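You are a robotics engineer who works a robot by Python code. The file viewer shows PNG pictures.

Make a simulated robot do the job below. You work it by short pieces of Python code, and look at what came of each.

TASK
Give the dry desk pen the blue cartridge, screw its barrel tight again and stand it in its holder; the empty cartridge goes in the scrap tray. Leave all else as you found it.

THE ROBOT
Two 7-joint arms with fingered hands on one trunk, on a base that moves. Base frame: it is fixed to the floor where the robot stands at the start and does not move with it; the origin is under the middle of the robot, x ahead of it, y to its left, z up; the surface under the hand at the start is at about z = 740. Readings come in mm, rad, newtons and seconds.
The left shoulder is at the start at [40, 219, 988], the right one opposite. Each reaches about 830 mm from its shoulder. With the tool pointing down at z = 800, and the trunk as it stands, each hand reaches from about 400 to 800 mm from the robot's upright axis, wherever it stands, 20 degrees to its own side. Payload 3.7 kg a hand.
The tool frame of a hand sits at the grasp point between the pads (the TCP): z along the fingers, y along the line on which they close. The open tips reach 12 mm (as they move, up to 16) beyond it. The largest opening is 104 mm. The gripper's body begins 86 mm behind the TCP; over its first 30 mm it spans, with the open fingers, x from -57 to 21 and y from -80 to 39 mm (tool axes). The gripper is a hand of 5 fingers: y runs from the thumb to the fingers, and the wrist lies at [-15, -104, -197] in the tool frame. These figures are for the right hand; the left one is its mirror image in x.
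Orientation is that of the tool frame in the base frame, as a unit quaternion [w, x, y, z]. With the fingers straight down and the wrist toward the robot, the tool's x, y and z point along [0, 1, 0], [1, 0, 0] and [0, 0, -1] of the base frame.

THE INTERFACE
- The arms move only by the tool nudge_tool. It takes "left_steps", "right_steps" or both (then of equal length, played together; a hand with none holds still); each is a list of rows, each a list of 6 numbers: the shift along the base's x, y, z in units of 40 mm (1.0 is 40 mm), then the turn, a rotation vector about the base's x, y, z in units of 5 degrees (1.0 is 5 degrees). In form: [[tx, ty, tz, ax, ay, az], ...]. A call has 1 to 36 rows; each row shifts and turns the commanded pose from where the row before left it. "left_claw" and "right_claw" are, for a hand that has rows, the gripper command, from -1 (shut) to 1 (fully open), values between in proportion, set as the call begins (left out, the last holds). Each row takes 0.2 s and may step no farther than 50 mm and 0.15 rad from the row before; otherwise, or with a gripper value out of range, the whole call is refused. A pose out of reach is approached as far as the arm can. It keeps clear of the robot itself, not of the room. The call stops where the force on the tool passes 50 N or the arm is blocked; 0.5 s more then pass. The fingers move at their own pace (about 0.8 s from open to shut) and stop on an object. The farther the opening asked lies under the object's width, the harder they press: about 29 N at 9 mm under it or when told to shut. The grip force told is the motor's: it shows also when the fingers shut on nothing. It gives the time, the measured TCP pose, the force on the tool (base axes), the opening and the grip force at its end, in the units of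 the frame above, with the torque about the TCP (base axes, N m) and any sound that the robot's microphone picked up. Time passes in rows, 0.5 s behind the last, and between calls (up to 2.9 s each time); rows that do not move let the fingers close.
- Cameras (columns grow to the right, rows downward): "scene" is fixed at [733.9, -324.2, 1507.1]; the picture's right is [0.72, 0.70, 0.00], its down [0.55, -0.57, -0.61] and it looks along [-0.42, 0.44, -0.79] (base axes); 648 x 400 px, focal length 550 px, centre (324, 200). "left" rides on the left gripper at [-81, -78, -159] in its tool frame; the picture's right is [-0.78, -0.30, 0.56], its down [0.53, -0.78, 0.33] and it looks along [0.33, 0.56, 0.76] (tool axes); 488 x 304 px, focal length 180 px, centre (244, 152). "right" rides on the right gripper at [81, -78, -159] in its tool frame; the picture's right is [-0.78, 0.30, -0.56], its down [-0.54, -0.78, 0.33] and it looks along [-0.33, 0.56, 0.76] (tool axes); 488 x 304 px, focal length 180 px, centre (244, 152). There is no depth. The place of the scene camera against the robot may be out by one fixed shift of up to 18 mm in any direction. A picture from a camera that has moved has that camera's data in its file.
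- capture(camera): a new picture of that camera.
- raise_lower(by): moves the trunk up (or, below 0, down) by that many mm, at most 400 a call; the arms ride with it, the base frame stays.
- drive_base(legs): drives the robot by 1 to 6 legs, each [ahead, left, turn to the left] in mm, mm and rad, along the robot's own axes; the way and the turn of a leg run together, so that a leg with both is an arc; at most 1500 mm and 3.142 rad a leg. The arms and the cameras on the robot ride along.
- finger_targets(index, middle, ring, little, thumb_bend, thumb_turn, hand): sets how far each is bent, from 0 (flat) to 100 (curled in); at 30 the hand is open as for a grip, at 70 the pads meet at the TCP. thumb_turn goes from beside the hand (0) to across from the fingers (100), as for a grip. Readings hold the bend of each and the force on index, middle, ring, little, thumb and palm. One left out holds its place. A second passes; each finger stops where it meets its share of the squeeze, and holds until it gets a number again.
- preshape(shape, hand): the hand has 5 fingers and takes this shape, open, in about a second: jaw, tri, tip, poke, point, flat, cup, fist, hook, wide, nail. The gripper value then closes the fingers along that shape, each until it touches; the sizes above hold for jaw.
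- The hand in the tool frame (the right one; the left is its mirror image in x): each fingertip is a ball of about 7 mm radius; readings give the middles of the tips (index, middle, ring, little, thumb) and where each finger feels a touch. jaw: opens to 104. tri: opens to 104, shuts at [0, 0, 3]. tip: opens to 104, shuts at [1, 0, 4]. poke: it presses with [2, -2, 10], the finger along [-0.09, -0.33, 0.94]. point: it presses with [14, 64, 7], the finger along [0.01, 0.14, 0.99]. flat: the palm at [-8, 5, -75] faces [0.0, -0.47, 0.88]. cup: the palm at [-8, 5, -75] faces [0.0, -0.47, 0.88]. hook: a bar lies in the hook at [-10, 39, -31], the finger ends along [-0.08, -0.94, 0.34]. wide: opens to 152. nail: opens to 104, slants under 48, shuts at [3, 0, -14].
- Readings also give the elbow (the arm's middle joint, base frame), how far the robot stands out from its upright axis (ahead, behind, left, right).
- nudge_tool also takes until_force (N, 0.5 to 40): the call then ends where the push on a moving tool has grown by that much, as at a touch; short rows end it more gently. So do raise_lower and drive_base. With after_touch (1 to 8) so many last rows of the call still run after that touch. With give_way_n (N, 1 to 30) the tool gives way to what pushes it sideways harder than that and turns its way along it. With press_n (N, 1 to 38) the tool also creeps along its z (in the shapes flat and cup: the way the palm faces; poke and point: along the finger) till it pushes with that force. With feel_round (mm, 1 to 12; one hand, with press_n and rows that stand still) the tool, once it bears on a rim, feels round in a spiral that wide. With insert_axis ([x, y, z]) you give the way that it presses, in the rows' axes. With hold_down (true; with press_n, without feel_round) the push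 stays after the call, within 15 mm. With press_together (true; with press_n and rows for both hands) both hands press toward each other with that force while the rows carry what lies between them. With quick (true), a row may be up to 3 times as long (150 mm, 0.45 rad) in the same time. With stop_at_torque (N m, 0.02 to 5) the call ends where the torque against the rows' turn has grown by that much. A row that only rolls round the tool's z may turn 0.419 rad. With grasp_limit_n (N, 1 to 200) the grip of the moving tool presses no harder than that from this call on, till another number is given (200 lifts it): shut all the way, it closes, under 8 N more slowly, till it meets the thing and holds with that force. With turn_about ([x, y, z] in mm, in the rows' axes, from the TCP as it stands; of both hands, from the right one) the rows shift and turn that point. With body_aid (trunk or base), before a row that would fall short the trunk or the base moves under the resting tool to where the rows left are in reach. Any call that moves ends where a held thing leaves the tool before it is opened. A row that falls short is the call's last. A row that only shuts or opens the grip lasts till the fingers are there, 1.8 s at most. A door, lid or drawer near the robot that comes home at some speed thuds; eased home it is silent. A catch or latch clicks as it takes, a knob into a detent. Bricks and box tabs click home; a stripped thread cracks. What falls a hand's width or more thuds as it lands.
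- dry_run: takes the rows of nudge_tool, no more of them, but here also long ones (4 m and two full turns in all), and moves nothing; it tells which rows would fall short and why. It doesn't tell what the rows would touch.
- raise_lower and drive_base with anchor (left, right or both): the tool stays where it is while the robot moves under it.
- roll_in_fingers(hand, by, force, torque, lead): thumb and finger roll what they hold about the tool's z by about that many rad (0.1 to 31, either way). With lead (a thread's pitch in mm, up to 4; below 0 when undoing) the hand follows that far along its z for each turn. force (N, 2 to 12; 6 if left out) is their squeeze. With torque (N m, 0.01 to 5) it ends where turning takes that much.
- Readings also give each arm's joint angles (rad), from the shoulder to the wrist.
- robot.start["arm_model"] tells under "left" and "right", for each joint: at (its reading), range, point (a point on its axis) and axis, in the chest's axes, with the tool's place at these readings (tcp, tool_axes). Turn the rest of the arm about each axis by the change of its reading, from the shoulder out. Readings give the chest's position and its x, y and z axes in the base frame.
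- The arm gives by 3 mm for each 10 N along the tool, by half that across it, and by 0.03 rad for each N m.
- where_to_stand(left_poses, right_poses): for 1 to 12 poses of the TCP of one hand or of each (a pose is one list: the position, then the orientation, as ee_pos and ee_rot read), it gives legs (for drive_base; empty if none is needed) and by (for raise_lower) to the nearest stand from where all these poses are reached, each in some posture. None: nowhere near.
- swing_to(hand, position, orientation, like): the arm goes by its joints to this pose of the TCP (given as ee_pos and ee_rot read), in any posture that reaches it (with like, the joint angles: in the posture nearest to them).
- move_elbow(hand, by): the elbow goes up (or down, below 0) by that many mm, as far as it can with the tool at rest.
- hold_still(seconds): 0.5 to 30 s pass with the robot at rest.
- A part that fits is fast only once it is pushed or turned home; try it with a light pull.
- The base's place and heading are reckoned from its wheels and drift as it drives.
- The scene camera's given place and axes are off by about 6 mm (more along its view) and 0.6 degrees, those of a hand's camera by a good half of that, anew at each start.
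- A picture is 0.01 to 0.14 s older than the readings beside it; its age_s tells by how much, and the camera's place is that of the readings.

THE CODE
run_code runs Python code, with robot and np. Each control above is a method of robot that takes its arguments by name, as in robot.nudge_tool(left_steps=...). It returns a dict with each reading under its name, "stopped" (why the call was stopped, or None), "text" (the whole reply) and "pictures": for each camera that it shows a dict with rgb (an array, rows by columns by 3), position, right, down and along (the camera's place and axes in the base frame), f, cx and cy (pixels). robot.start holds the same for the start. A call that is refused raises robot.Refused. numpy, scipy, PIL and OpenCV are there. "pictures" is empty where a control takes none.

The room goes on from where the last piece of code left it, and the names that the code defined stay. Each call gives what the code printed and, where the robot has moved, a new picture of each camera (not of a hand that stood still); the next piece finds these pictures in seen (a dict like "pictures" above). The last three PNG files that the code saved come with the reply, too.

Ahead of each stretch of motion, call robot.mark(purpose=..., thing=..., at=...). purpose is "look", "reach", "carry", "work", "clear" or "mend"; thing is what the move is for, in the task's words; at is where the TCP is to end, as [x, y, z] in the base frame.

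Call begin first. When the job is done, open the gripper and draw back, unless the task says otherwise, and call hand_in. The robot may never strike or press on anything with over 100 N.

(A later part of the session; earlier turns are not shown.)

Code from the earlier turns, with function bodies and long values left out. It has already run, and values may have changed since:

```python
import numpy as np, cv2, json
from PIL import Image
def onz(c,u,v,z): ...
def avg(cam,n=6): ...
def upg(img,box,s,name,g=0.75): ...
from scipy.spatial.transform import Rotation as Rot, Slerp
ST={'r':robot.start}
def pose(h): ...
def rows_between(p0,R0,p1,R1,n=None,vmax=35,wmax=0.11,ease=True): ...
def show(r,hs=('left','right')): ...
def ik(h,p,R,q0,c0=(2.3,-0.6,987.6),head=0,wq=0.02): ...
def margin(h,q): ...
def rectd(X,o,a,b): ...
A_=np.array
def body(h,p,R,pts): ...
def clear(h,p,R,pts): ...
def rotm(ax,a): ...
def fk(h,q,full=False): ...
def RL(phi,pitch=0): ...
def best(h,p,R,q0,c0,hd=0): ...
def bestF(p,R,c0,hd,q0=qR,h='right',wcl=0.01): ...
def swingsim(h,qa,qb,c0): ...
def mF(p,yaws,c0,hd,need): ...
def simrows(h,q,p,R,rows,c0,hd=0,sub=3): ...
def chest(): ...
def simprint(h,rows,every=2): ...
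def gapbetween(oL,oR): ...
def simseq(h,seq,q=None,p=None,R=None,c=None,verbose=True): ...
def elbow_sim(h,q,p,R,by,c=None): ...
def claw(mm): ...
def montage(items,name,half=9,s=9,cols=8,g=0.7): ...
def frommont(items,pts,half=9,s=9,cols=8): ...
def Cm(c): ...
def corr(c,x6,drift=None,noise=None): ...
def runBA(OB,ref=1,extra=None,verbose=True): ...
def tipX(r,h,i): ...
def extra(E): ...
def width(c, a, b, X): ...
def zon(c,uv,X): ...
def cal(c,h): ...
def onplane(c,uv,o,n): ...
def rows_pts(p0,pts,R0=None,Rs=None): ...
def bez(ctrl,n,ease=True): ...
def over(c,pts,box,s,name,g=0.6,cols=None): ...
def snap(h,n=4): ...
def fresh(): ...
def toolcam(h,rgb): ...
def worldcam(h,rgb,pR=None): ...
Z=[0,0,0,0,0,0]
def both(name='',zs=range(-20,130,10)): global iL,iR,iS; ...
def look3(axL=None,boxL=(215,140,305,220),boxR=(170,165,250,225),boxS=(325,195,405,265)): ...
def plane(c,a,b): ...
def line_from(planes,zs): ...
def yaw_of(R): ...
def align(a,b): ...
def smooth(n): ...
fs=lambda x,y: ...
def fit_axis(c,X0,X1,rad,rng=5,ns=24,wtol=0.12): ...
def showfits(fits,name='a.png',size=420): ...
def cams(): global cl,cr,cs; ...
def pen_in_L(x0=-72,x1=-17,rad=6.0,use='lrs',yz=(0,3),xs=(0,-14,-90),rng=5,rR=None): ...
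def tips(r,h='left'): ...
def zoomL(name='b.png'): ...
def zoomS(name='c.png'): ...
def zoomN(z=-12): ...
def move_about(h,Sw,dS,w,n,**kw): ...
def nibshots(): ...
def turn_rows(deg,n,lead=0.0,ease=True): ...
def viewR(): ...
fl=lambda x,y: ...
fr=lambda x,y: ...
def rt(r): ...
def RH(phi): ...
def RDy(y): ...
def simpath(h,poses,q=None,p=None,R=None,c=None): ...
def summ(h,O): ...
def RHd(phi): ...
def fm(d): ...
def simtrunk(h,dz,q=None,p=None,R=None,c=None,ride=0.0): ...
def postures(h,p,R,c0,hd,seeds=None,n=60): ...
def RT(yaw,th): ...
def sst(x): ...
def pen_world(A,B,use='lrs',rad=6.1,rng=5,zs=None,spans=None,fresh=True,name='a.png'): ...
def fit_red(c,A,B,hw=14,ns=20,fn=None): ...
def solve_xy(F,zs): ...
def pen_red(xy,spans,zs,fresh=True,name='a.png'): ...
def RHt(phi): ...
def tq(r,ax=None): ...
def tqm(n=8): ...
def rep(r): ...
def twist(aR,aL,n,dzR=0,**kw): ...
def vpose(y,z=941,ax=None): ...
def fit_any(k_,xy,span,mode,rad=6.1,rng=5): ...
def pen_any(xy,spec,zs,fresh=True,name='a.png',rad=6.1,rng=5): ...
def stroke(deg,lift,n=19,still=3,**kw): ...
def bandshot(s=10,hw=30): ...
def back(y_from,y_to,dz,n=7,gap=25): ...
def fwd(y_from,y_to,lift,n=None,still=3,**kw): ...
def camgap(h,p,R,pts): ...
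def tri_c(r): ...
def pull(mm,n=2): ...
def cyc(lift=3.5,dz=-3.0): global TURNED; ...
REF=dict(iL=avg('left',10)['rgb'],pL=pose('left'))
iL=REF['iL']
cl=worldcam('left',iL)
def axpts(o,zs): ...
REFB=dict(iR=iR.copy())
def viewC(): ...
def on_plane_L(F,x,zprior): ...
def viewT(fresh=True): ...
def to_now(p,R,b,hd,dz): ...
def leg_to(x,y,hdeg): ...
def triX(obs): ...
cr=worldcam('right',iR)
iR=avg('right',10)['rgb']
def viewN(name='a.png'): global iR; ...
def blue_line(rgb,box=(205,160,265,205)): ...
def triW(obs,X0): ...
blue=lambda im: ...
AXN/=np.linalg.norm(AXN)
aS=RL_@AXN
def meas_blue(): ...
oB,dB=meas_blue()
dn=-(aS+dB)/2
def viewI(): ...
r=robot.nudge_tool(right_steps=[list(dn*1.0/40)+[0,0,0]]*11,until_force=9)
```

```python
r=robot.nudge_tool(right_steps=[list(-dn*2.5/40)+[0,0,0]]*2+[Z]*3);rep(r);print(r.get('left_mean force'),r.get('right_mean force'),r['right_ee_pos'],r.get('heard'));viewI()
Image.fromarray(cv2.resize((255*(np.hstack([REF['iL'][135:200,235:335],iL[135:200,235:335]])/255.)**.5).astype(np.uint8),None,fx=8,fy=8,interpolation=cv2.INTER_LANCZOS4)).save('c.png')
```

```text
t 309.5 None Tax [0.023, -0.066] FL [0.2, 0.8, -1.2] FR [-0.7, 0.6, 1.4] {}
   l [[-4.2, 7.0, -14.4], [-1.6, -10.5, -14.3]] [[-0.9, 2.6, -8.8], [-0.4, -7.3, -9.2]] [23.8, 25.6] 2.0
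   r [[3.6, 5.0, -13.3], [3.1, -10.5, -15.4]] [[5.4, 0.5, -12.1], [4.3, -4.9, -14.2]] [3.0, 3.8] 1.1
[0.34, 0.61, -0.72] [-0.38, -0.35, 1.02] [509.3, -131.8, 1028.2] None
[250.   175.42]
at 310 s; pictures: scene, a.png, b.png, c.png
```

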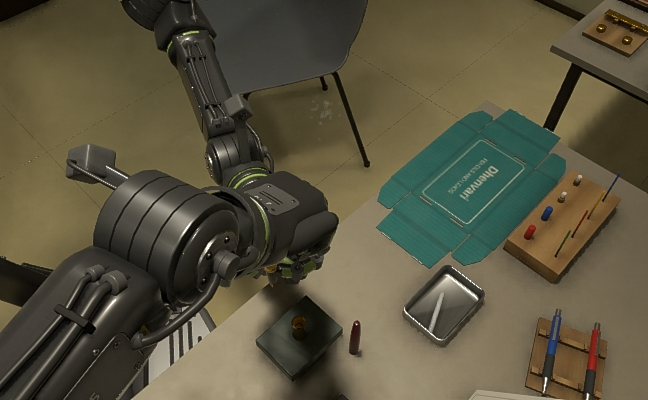

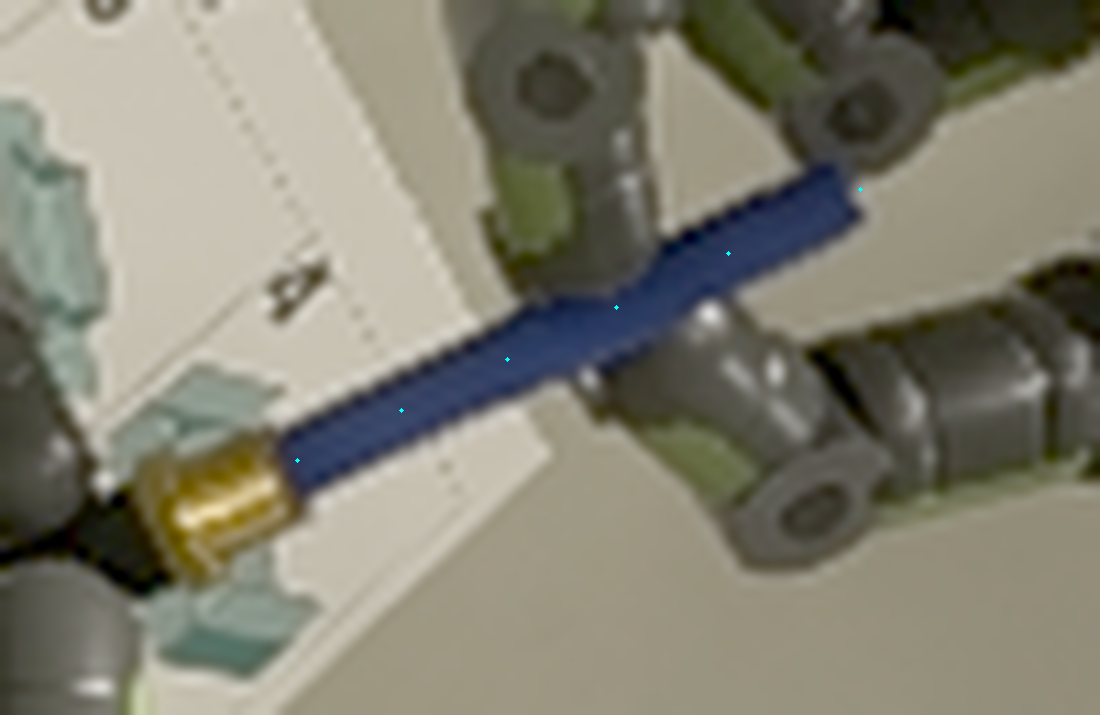

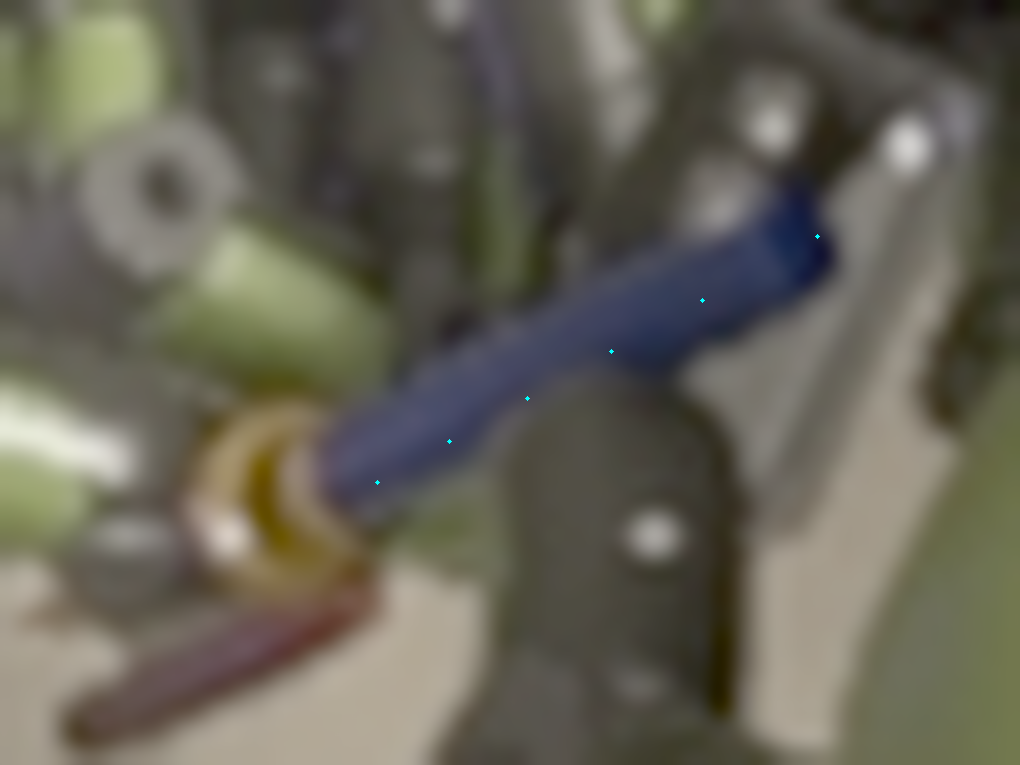

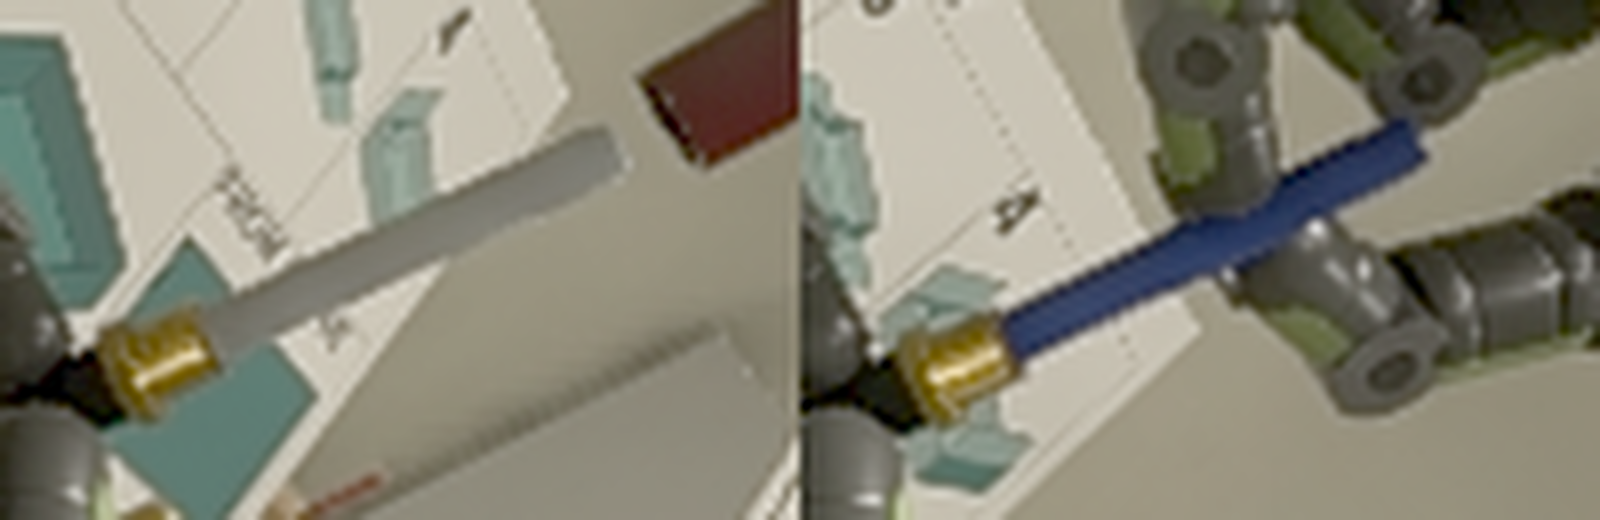

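```python
r=robot.nudge_tool(right_steps=[list(-dn*2.5/40)+[0,0,0]]+[Z]*3);rep(r);print(r.get('left_mean force'),r.get('right_mean force'),r['right_ee_pos'],r.get('heard'));viewI()
```

```text
t 310.8 None Tax [-0.021, 0.097] FL [0.0, 0.8, 3.7] FR [0.5, -0.3, -3.0] {}
   l [[-4.2, 7.0, -14.4], [-0.9, -11.5, -15.4]] [[-0.3, 3.1, -9.1], [-0.7, -7.1, -9.2]] [24.2, 27.5] 2.0
   r [[3.6, 5.0, -13.3], [3.1, -10.5, -15.4]] [[5.7, 1.3, -12.1], [5.2, -5.9, -13.1]] [4.7, 5.5] 0.3
[0.01, 0.74, 1.83] [0.48, -0.25, -2.35] [508.6, -132.0, 1028.6] None
[249.65 175.73]
at 311 s; pictures: scene, a.png, b.png
```

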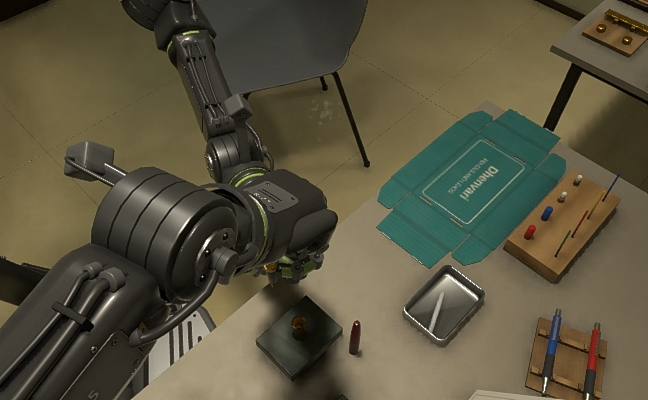

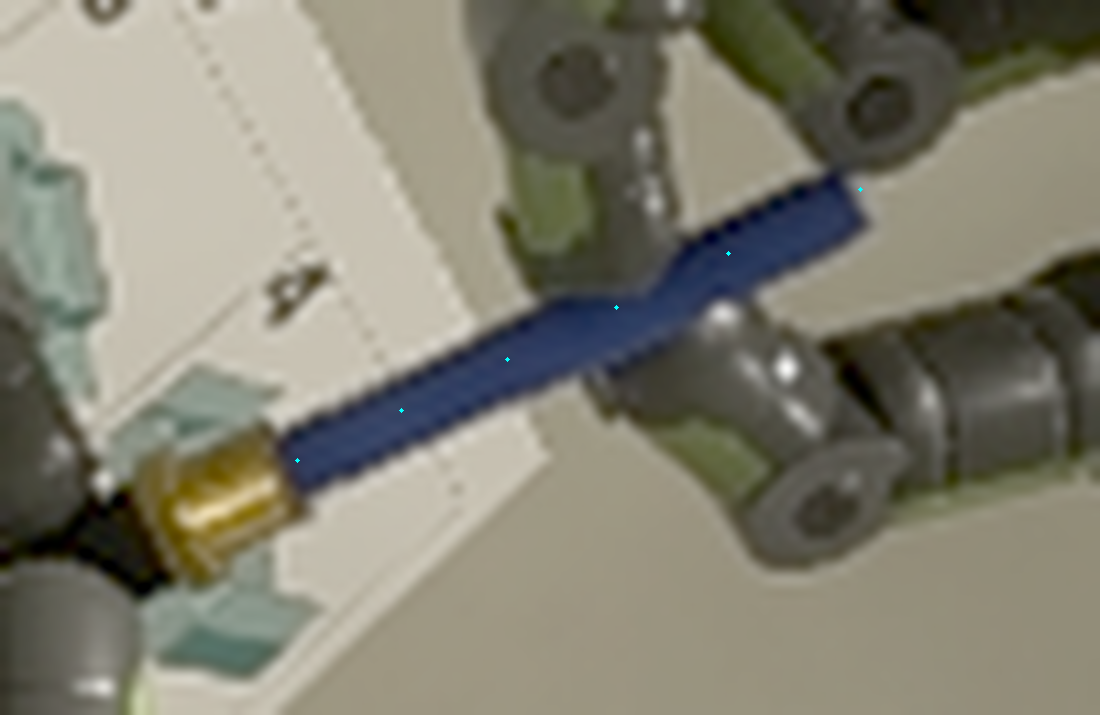

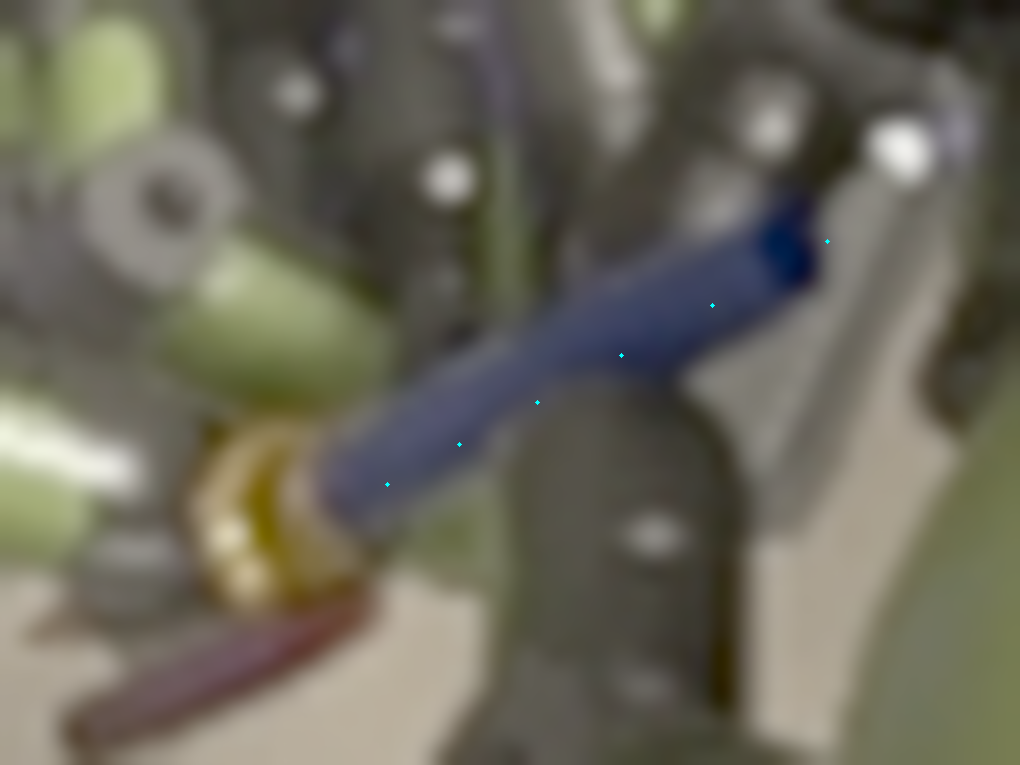

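```python
pR,RR_=pose('right');robot.mark(purpose="clear",thing="blue cartridge",at=[635.,-170.,1085.])
n=11;pts=bez([pR,pR+[0,0,75],pR+[20,-5,68],A_([635,-170,1085.])],n);ss=smooth(n)
sl=Slerp([0,1],Rot.from_matrix([RR_,RDy(70)]));Rs=[sl(float(sst((s-0.2)/0.8))).as_matrix() for s in ss]
rowsR=[Z]+rows_pts(pR,pts,RR_,Rs);print([p_.round().tolist() for p_ in pts])
r=robot.nudge_tool(right_steps=rowsR,right_claw=claw(34));rep(r);print(r.get('heard'))
robot.mark(purpose="reach",thing="barrel of the desk pen",at=[565.,-56.,796.])
r=robot.preshape(shape='tri',hand='right');ST['r']=r
leg=leg_to(1,-4,35.5);print(leg)
r=robot.drive_base(legs=[leg]);rep(r);show(r);print(r['robot x, y, heading'],r['chest position'],r['right_joint angles'],r['right_elbow'],r['left_joint angles'])
cams();upg(iL,(215,115,345,215),8,'a.png',0.55)
over(cr,[A_([565,-56,z]) for z in (740,790,835)]+[A_([497.9,-98.2,797])],(120,120,320,304),5,'b.png',0.6)
```

```text
[[509.0, -132.0, 1039.0], [510.0, -132.0, 1053.0], [513.0, -133.0, 1069.0], [523.0, -136.0, 1084.0], [540.0, -141.0, 1091.0], [560.0, -147.0, 1092.0], [579.0, -153.0, 1091.0], [596.0, -158.0, 1089.0], [612.0, -163.0, 1088.0], [625.0, -167.0, 1086.0], [635.0, -170.0, 1085.0]]
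t 314.5 None Tax [0.084, 0.055] FL [0.7, -0.4, 0.2] FR [0.0, 0.4, 0.2] {}
   l [[-4.2, 7.0, -14.4], [-0.9, -11.5, -15.4]] [[-3.0, 2.7, -7.7], [-2.4, -7.0, -10.4]] [22.9, 25.3] 1.9
   r [[2.1, 23.9, -13.7], [2.1, -24.7, -15.4]] None [0.0, 0.1] 34.2
None
[159.34355864318005, 302.92306501525667, -0.349408115542013]
t 318.5 None Tax [0.055, -0.011] FL [0.1, -0.1, -0.8] FR [-0.3, 0.0, -0.3] {}
   l [[-4.2, 6.0, -14.9], [-0.9, -11.5, -15.4]] [[-4.6, 3.0, -8.0], [-2.1, -7.3, -10.2]] [23.3, 26.8] 2.1
   r [[8.7, 58.8, 2.9], [0.0, -59.7, 1.5]] None [0.0, 0.1] 97.1
t 318.5 stopped None
left pos [447.0, 28.5, 988.2] rot [0.597, 0.396, 0.503, -0.483] F [0.1, -0.1, -0.8] T [0.0, 0.0, 0.05] gap 2.1 gf 25.2 ff [23.3, 0.0, 0.0, 0.1, 26.8, 0.1]
right pos [554.9, -41.1, 1088.0] rot [0.001, 0.344, 0.939, 0.001] F [-0.3, 0.0, -0.3] T [0.03, 0.04, 0.01] gap 97.1 gf 0.1 ff [0.0, 0.1, 0.0, 0.0, 0.1, 0.0]
   left_touch [[-4.6, 3.0, -8.0], None, None, None, [-2.1, -7.3, -10.2]]
[0.9, -8.5, 0.612] [7.4, -9.1, 1225.2] [1.33, 1.482, -1.1, 2.098, 1.429, -1.178, 0.391] [383.6, -393.6, 1222.3] [0.88, 0.201, -1.63, 1.445, 1.012, 0.391, 1.587]
at 327 s; pictures: scene, right, left, a.png, b.png
```

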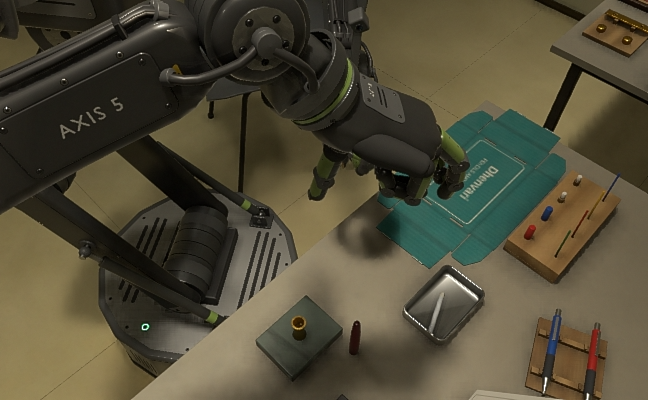

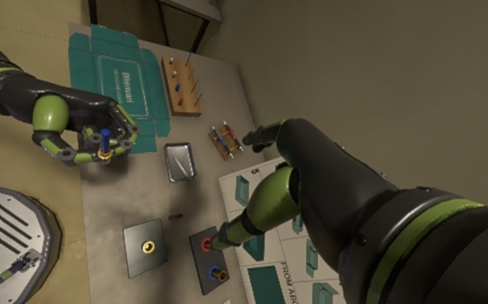

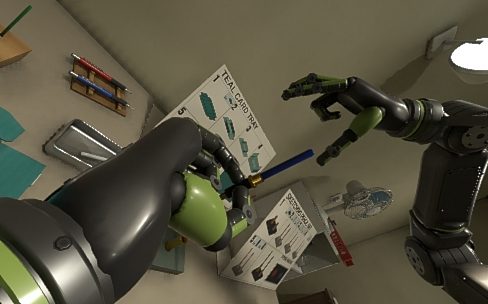

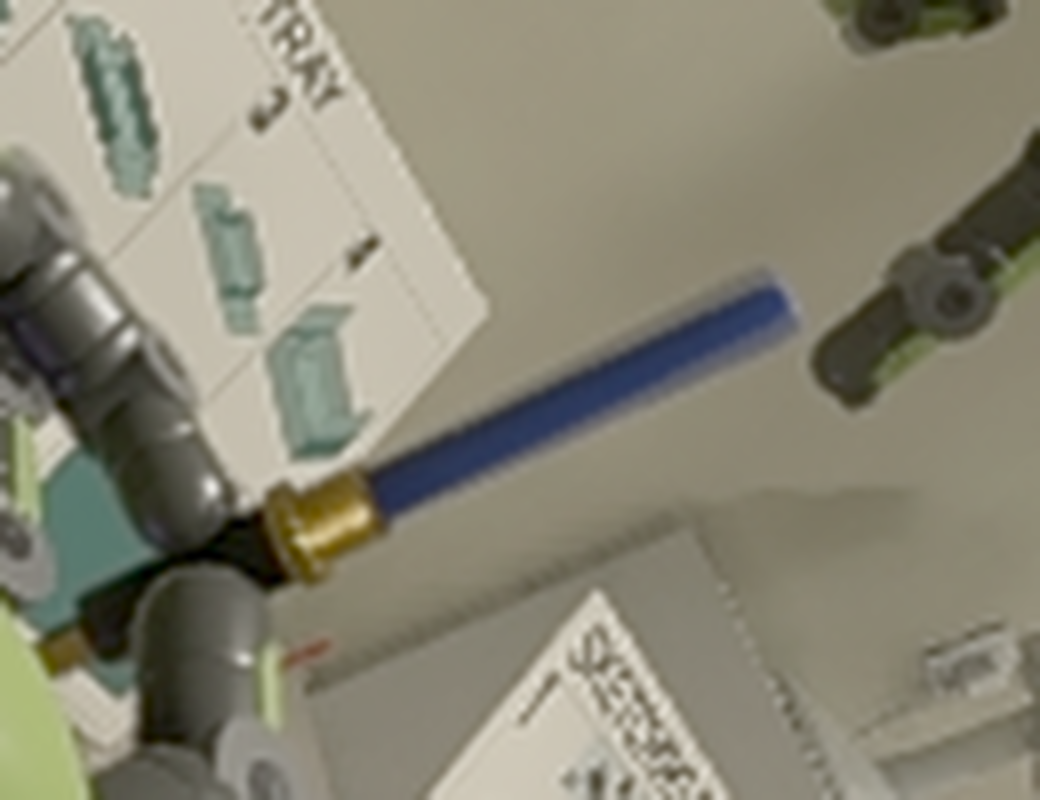

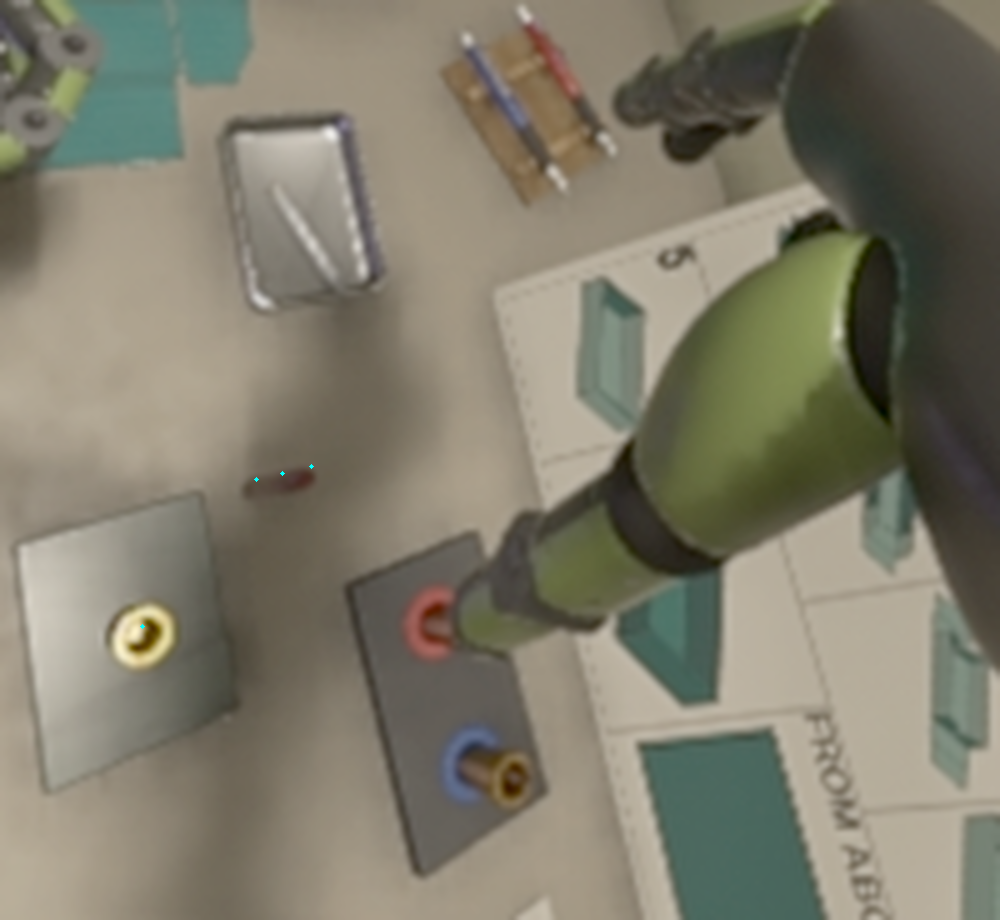

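```python
def blue_top(rgb):
    x0,y0,x1,y1=295,135,325,172;im=np.sqrt(rgb[y0:y1,x0:x1].astype(float));b=np.clip(im[...,2]-im[...,0]-0.3,0,None);Y,X=np.mgrid[y0:y1,x0:x1]+0.5
    return np.round([(b*X).sum()/b.sum(),(b*Y).sum()/b.sum()],2)
ims=[]
for i in range(8):
    c=robot.capture(camera='left');ims.append(c['pictures']['left']['rgb']);print(c.get('time_s'),blue_top(ims[-1]))
Image.fromarray(cv2.resize((255*(np.hstack([im[140:205,215:325] for im in (ims[0],ims[-1])])/255.)**.5).astype(np.uint8),None,fx=7,fy=7,interpolation=cv2.INTER_LANCZOS4)).save('a.png')
```

```text
None [304.34 156.47]
None [304.36 156.43]
None [304.36 156.47]
None [304.38 156.46]
None [304.34 156.5 ]
None [304.33 156.46]
None [304.36 156.47]
None [304.31 156.53]
at 333 s; pictures: a.png
```

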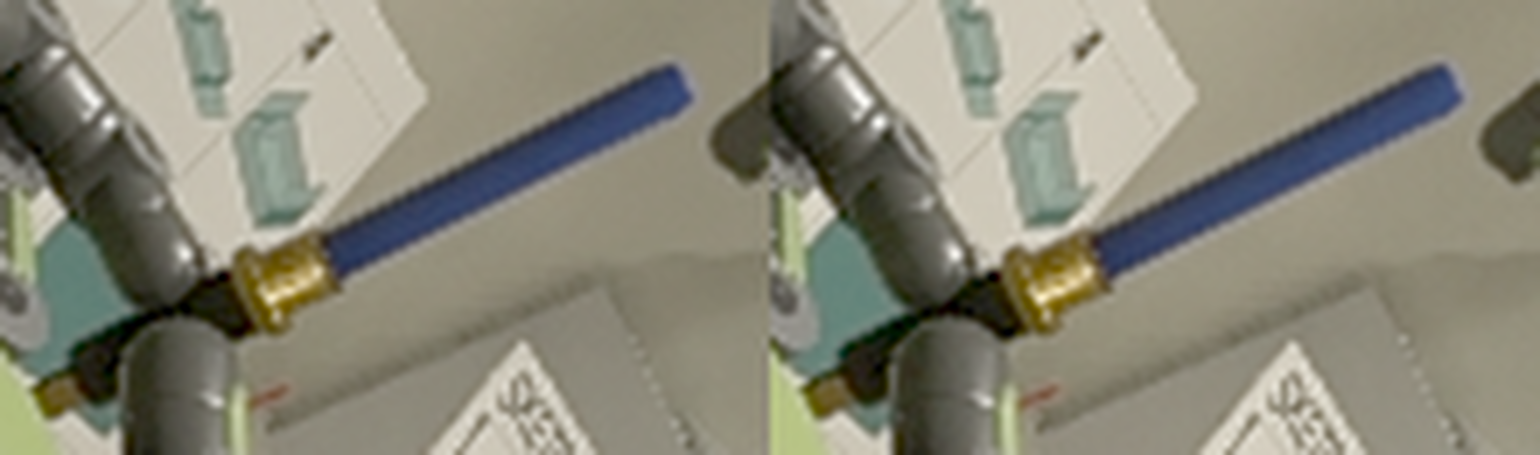

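```python
f_=onz(cr,170.2,217.6,741);t_=onz(cr,181.6,215.4,833);print(f_.round(1),t_.round(1),onz(cr,120+143/5,120+635/5,795).round(1))
BP=(f_+t_)/2;pR,RR_=pose('right');R=RDy(50);CTC=A_([1.2,0.8,0])
tg=A_([BP[0],BP[1],868.])-R@CTC;rowsR=rows_between(pR,RR_,tg,R,n=10)
oR=simprint('right',rowsR+[[0,0,-36/40,0,0,0]]*2,3);pL,RL_=pose('left');qL=ik('left',pL,RL_,ST['r']['left_joint angles'],*chest());print(gapbetween([(None,0,qL[2],pL,RL_)]*len(oR),oR))
r=robot.nudge_tool(right_steps=rowsR,right_claw=claw(34));rep(r);print(r['right_ee_pos'],r['right_joint angles'])
iR=avg('right',6)['rgb'];cr=worldcam('right',iR);VB1=dict(cr)
over(cr,[A_([BP[0],BP[1],z]) for z in (740,790,835)],(175,165,255,225),13,'a.png',0.55)
over(toolcam('right',REFB['open']),[CTC+[0,0,z] for z in (-39,0,56)],(200,160,280,215),13,'b.png',0.55)
```

```text
[561.9 -59.5 741. ] [563.5 -60.2 833. ] [ 498.  -101.8  795. ]
0 [ 555.  -42. 1079.] [ 1.31  1.49 -1.12  2.1   1.41 -1.14  0.39] m 0.41 e 0.0 elb [ 383. -396. 1224.] wr [ 499. -132. 1276.] cl 258 low 1057
3 [ 558.  -49. 1005.] [ 1.17  1.52 -1.24  2.1   1.27 -0.91  0.41] m 0.41 e 0.0 elb [ 376. -403. 1219.] wr [ 502. -138. 1202.] cl 217 low 983
6 [561. -56. 924.] [ 1.02  1.49 -1.36  2.03  1.09 -0.69  0.48] m 0.48 e 0.0 elb [ 381. -398. 1206.] wr [ 505. -146. 1122.] cl 176 low 902
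9 [563. -61. 868.] [ 0.93  1.43 -1.43  1.94  0.94 -0.55  0.55] m 0.57 e 0.0 elb [ 388. -388. 1191.] wr [ 507. -151. 1065.] cl 146 low 846
11 [563. -61. 796.] [ 0.8   1.31 -1.47  1.79  0.73 -0.42  0.7 ] m 0.73 e 0.0 elb [ 400. -368. 1158.] wr [ 508. -151.  993.] cl 110 low 774
[111, 100, 89, 82, 80, 81, 79, 66, 57, 53, 44, 47]
t 337.3 None Tax [-0.051, -0.123] FL [-0.4, 0.4, 0.5] FR [-1.2, -0.1, -0.1] {}
   l [[-4.6, 7.1, -14.1], [-3.1, -10.5, -14.8]] [[-4.2, 3.3, -8.8], [-2.7, -6.7, -9.7]] [23.3, 27.6] 2.1
   r [[7.8, 23.0, 3.2], [0.2, -24.7, 2.5]] None [0.0, 0.0] 35.0
[563.8, -61.5, 867.3] [0.885, 1.433, -1.372, 1.944, 0.944, -0.567, 0.548]
at 337 s; pictures: scene, right, a.png, b.png
```

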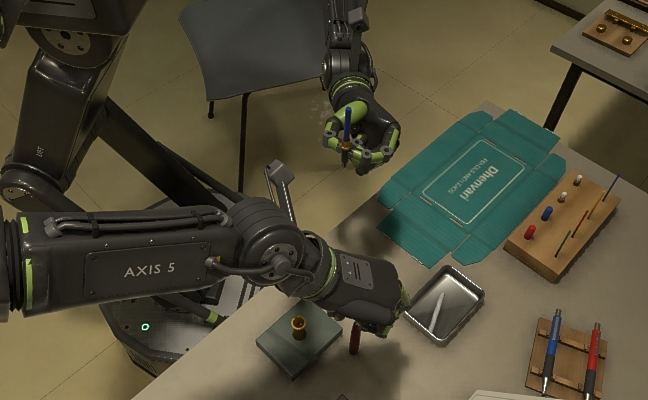

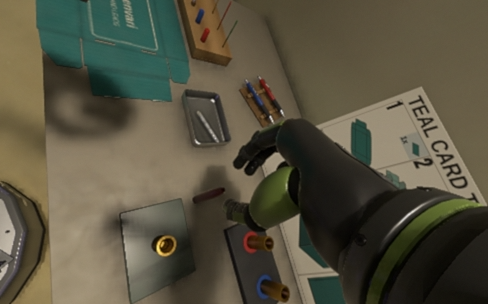

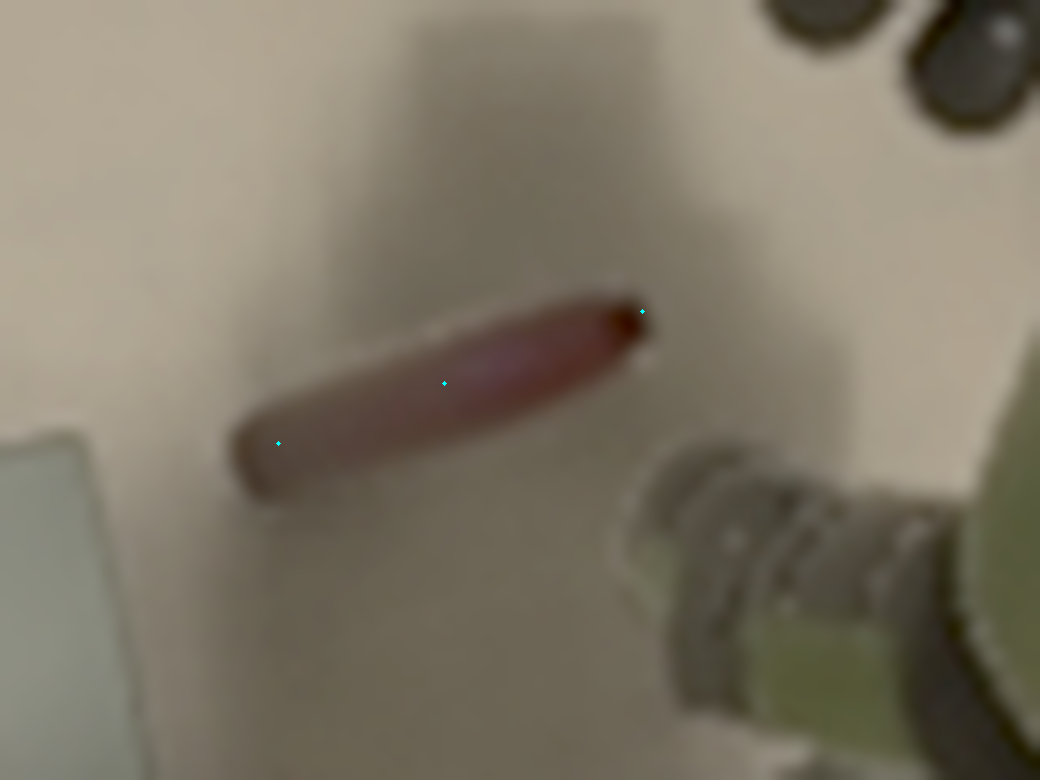

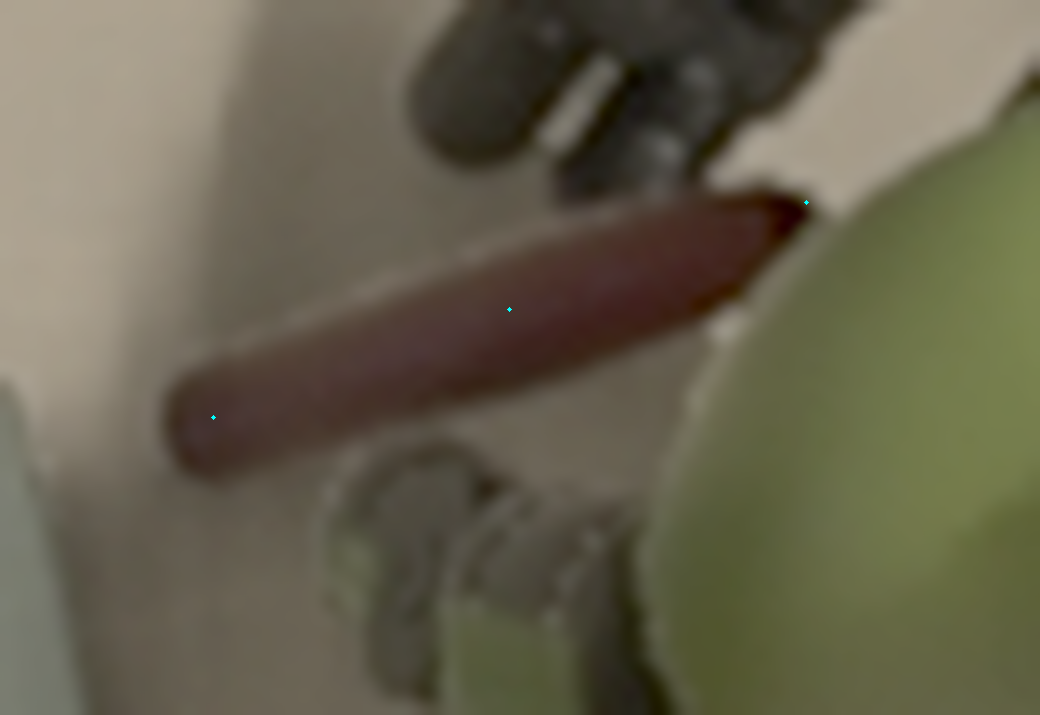

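```python
pR,RR_=pose('right');tg=A_([pR[0]-0.5,pR[1]-0.4,796.5])
r=robot.nudge_tool(right_steps=rows_between(pR,RR_,tg,RR_,n=6),right_claw=claw(24));rep(r);print(r['right_ee_pos'])
iR=avg('right',8)['rgb']
over(toolcam('right',iR),[CTC+[0,0,z] for z in (-39,0,56)],(200,160,280,215),13,'a.png',0.55)
ct=toolcam('right',iR);c0_=toolcam('right',REFB['open'])
for c in (ct,c0_):
    f_=fit_red(c,CTC+[0,0,-15],CTC+[0,0,48]);print(f_['off'],f_['k'])
def foot(rgb):
    im=np.sqrt(rgb[180:205,205:224].astype(float));red=np.clip(im[...,0]-0.5*(im[...,1]+im[...,2])-0.9,0,None);return red.sum(0).round(1)
print(foot(iR));print(foot(REFB['open']))
```

```text
t 338.9 None Tax [-0.04, -0.041] FL [-0.6, 0.0, 0.1] FR [-0.8, 0.5, -0.3] {}
   l [[-4.6, 7.1, -14.1], [-3.1, -10.5, -14.8]] [[-3.7, 3.3, -9.1], [-2.4, -7.5, -10.3]] [23.3, 27.6] 2.1
   r [[9.3, 19.5, 3.8], [0.0, -19.9, 3.1]] None [0.0, 0.0] 23.6
[562.3, -62.9, 797.0]
(np.float64(-0.1), np.float64(-0.0)) (4.6, 16)
(np.float64(-1.4), np.float64(-0.6)) (4.6, 19)
[2.6 2.4 1.9 1.7 1.2 1.  0.8 2.6 4.1 4.5 4.2 4.3 4.8 5.  5.  4.7 4.6 4.9
 4.6]
[2.7 2.4 2.  1.6 1.2 0.7 0.5 0.7 2.7 3.7 3.6 4.5 5.1 4.6 4.8 4.9 5.  5.1
 5.2]
at 339 s; pictures: scene, right, a.png
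```

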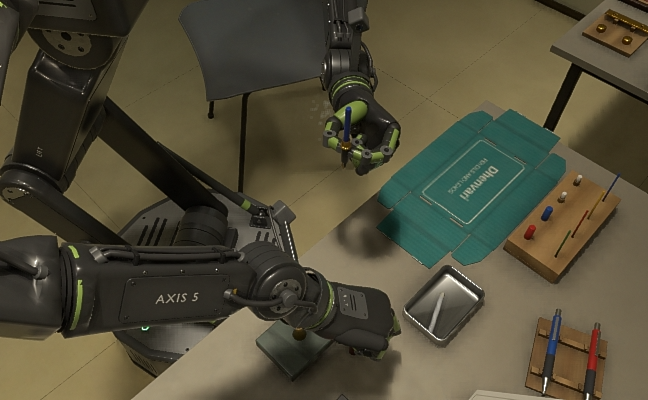

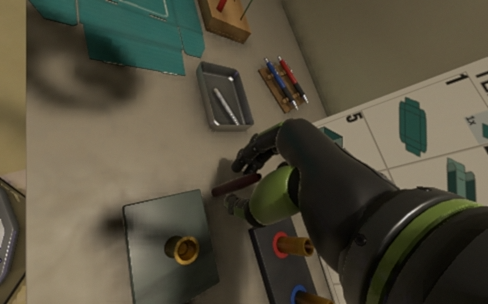

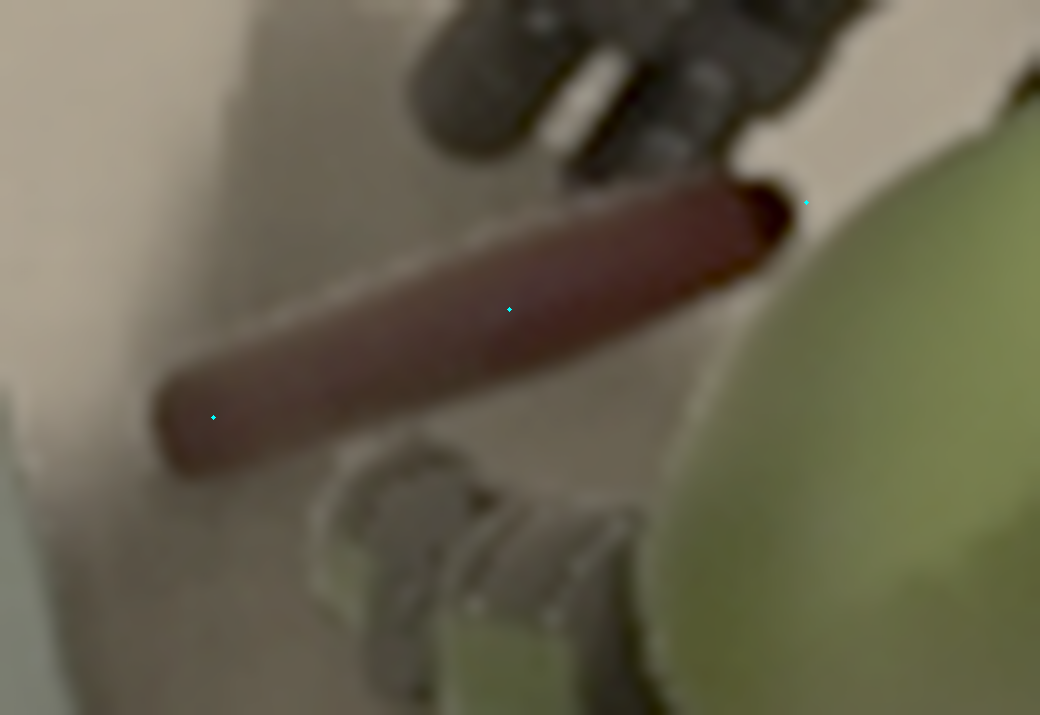

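```python
pR,RR_=pose('right')
r=robot.nudge_tool(right_steps=[list(RR_@[0.7,0,0]/40)+[0,0,0]]+[Z]*7,right_claw=-1,grasp_limit_n=10);rep(r);rt(r);print(tri_c(r),r.get('right_mean force'))
iR=avg('right',8)['rgb'];over(toolcam('right',iR),[CTC+[0,0,z] for z in (-39,0,56)],(200,160,280,215),13,'a.png',0.55)
over(toolcam('right',REFB['iR']),[CTC+[0,0,z] for z in (-39,0,56)],(200,160,280,215),13,'b.png',0.55)
```

```text
t 341.4 None Tax [-0.04, 0.004] FL [-0.2, 0.2, -0.1] FR [0.1, -0.4, 0.2] {}
   l [[-4.6, 7.1, -14.1], [-3.1, -10.5, -14.8]] [[-3.5, 3.3, -8.6], [-2.1, -6.6, -10.0]] [23.3, 27.6] 2.1
   r [[8.9, 7.6, 4.2], [-0.3, -11.3, 3.3]] [[5.4, 3.8, 3.7], [-0.2, -5.8, 2.7]] [5.1, 8.1] 4.5
R tips [[8.9, 7.6, 4.2], [-8.4, 8.7, 3.1], [-0.3, -11.3, 3.3]] touch [[5.4, 3.8, 3.7], [-6.4, 5.5, 2.9], None, None, [-0.2, -5.8, 2.7]] ff [5.1, 3.4, 0.1, 0.0, 8.1, 0.0] bend [69.0, 69.0, 100.0, 100.0, 68.0, 100.0] Tz L/R -0.03 0.02
(array([-0.2,  0.4]), 11.7) [-0.22, -0.16, 0.29]
at 341 s; pictures: scene, right, a.png, b.png
```

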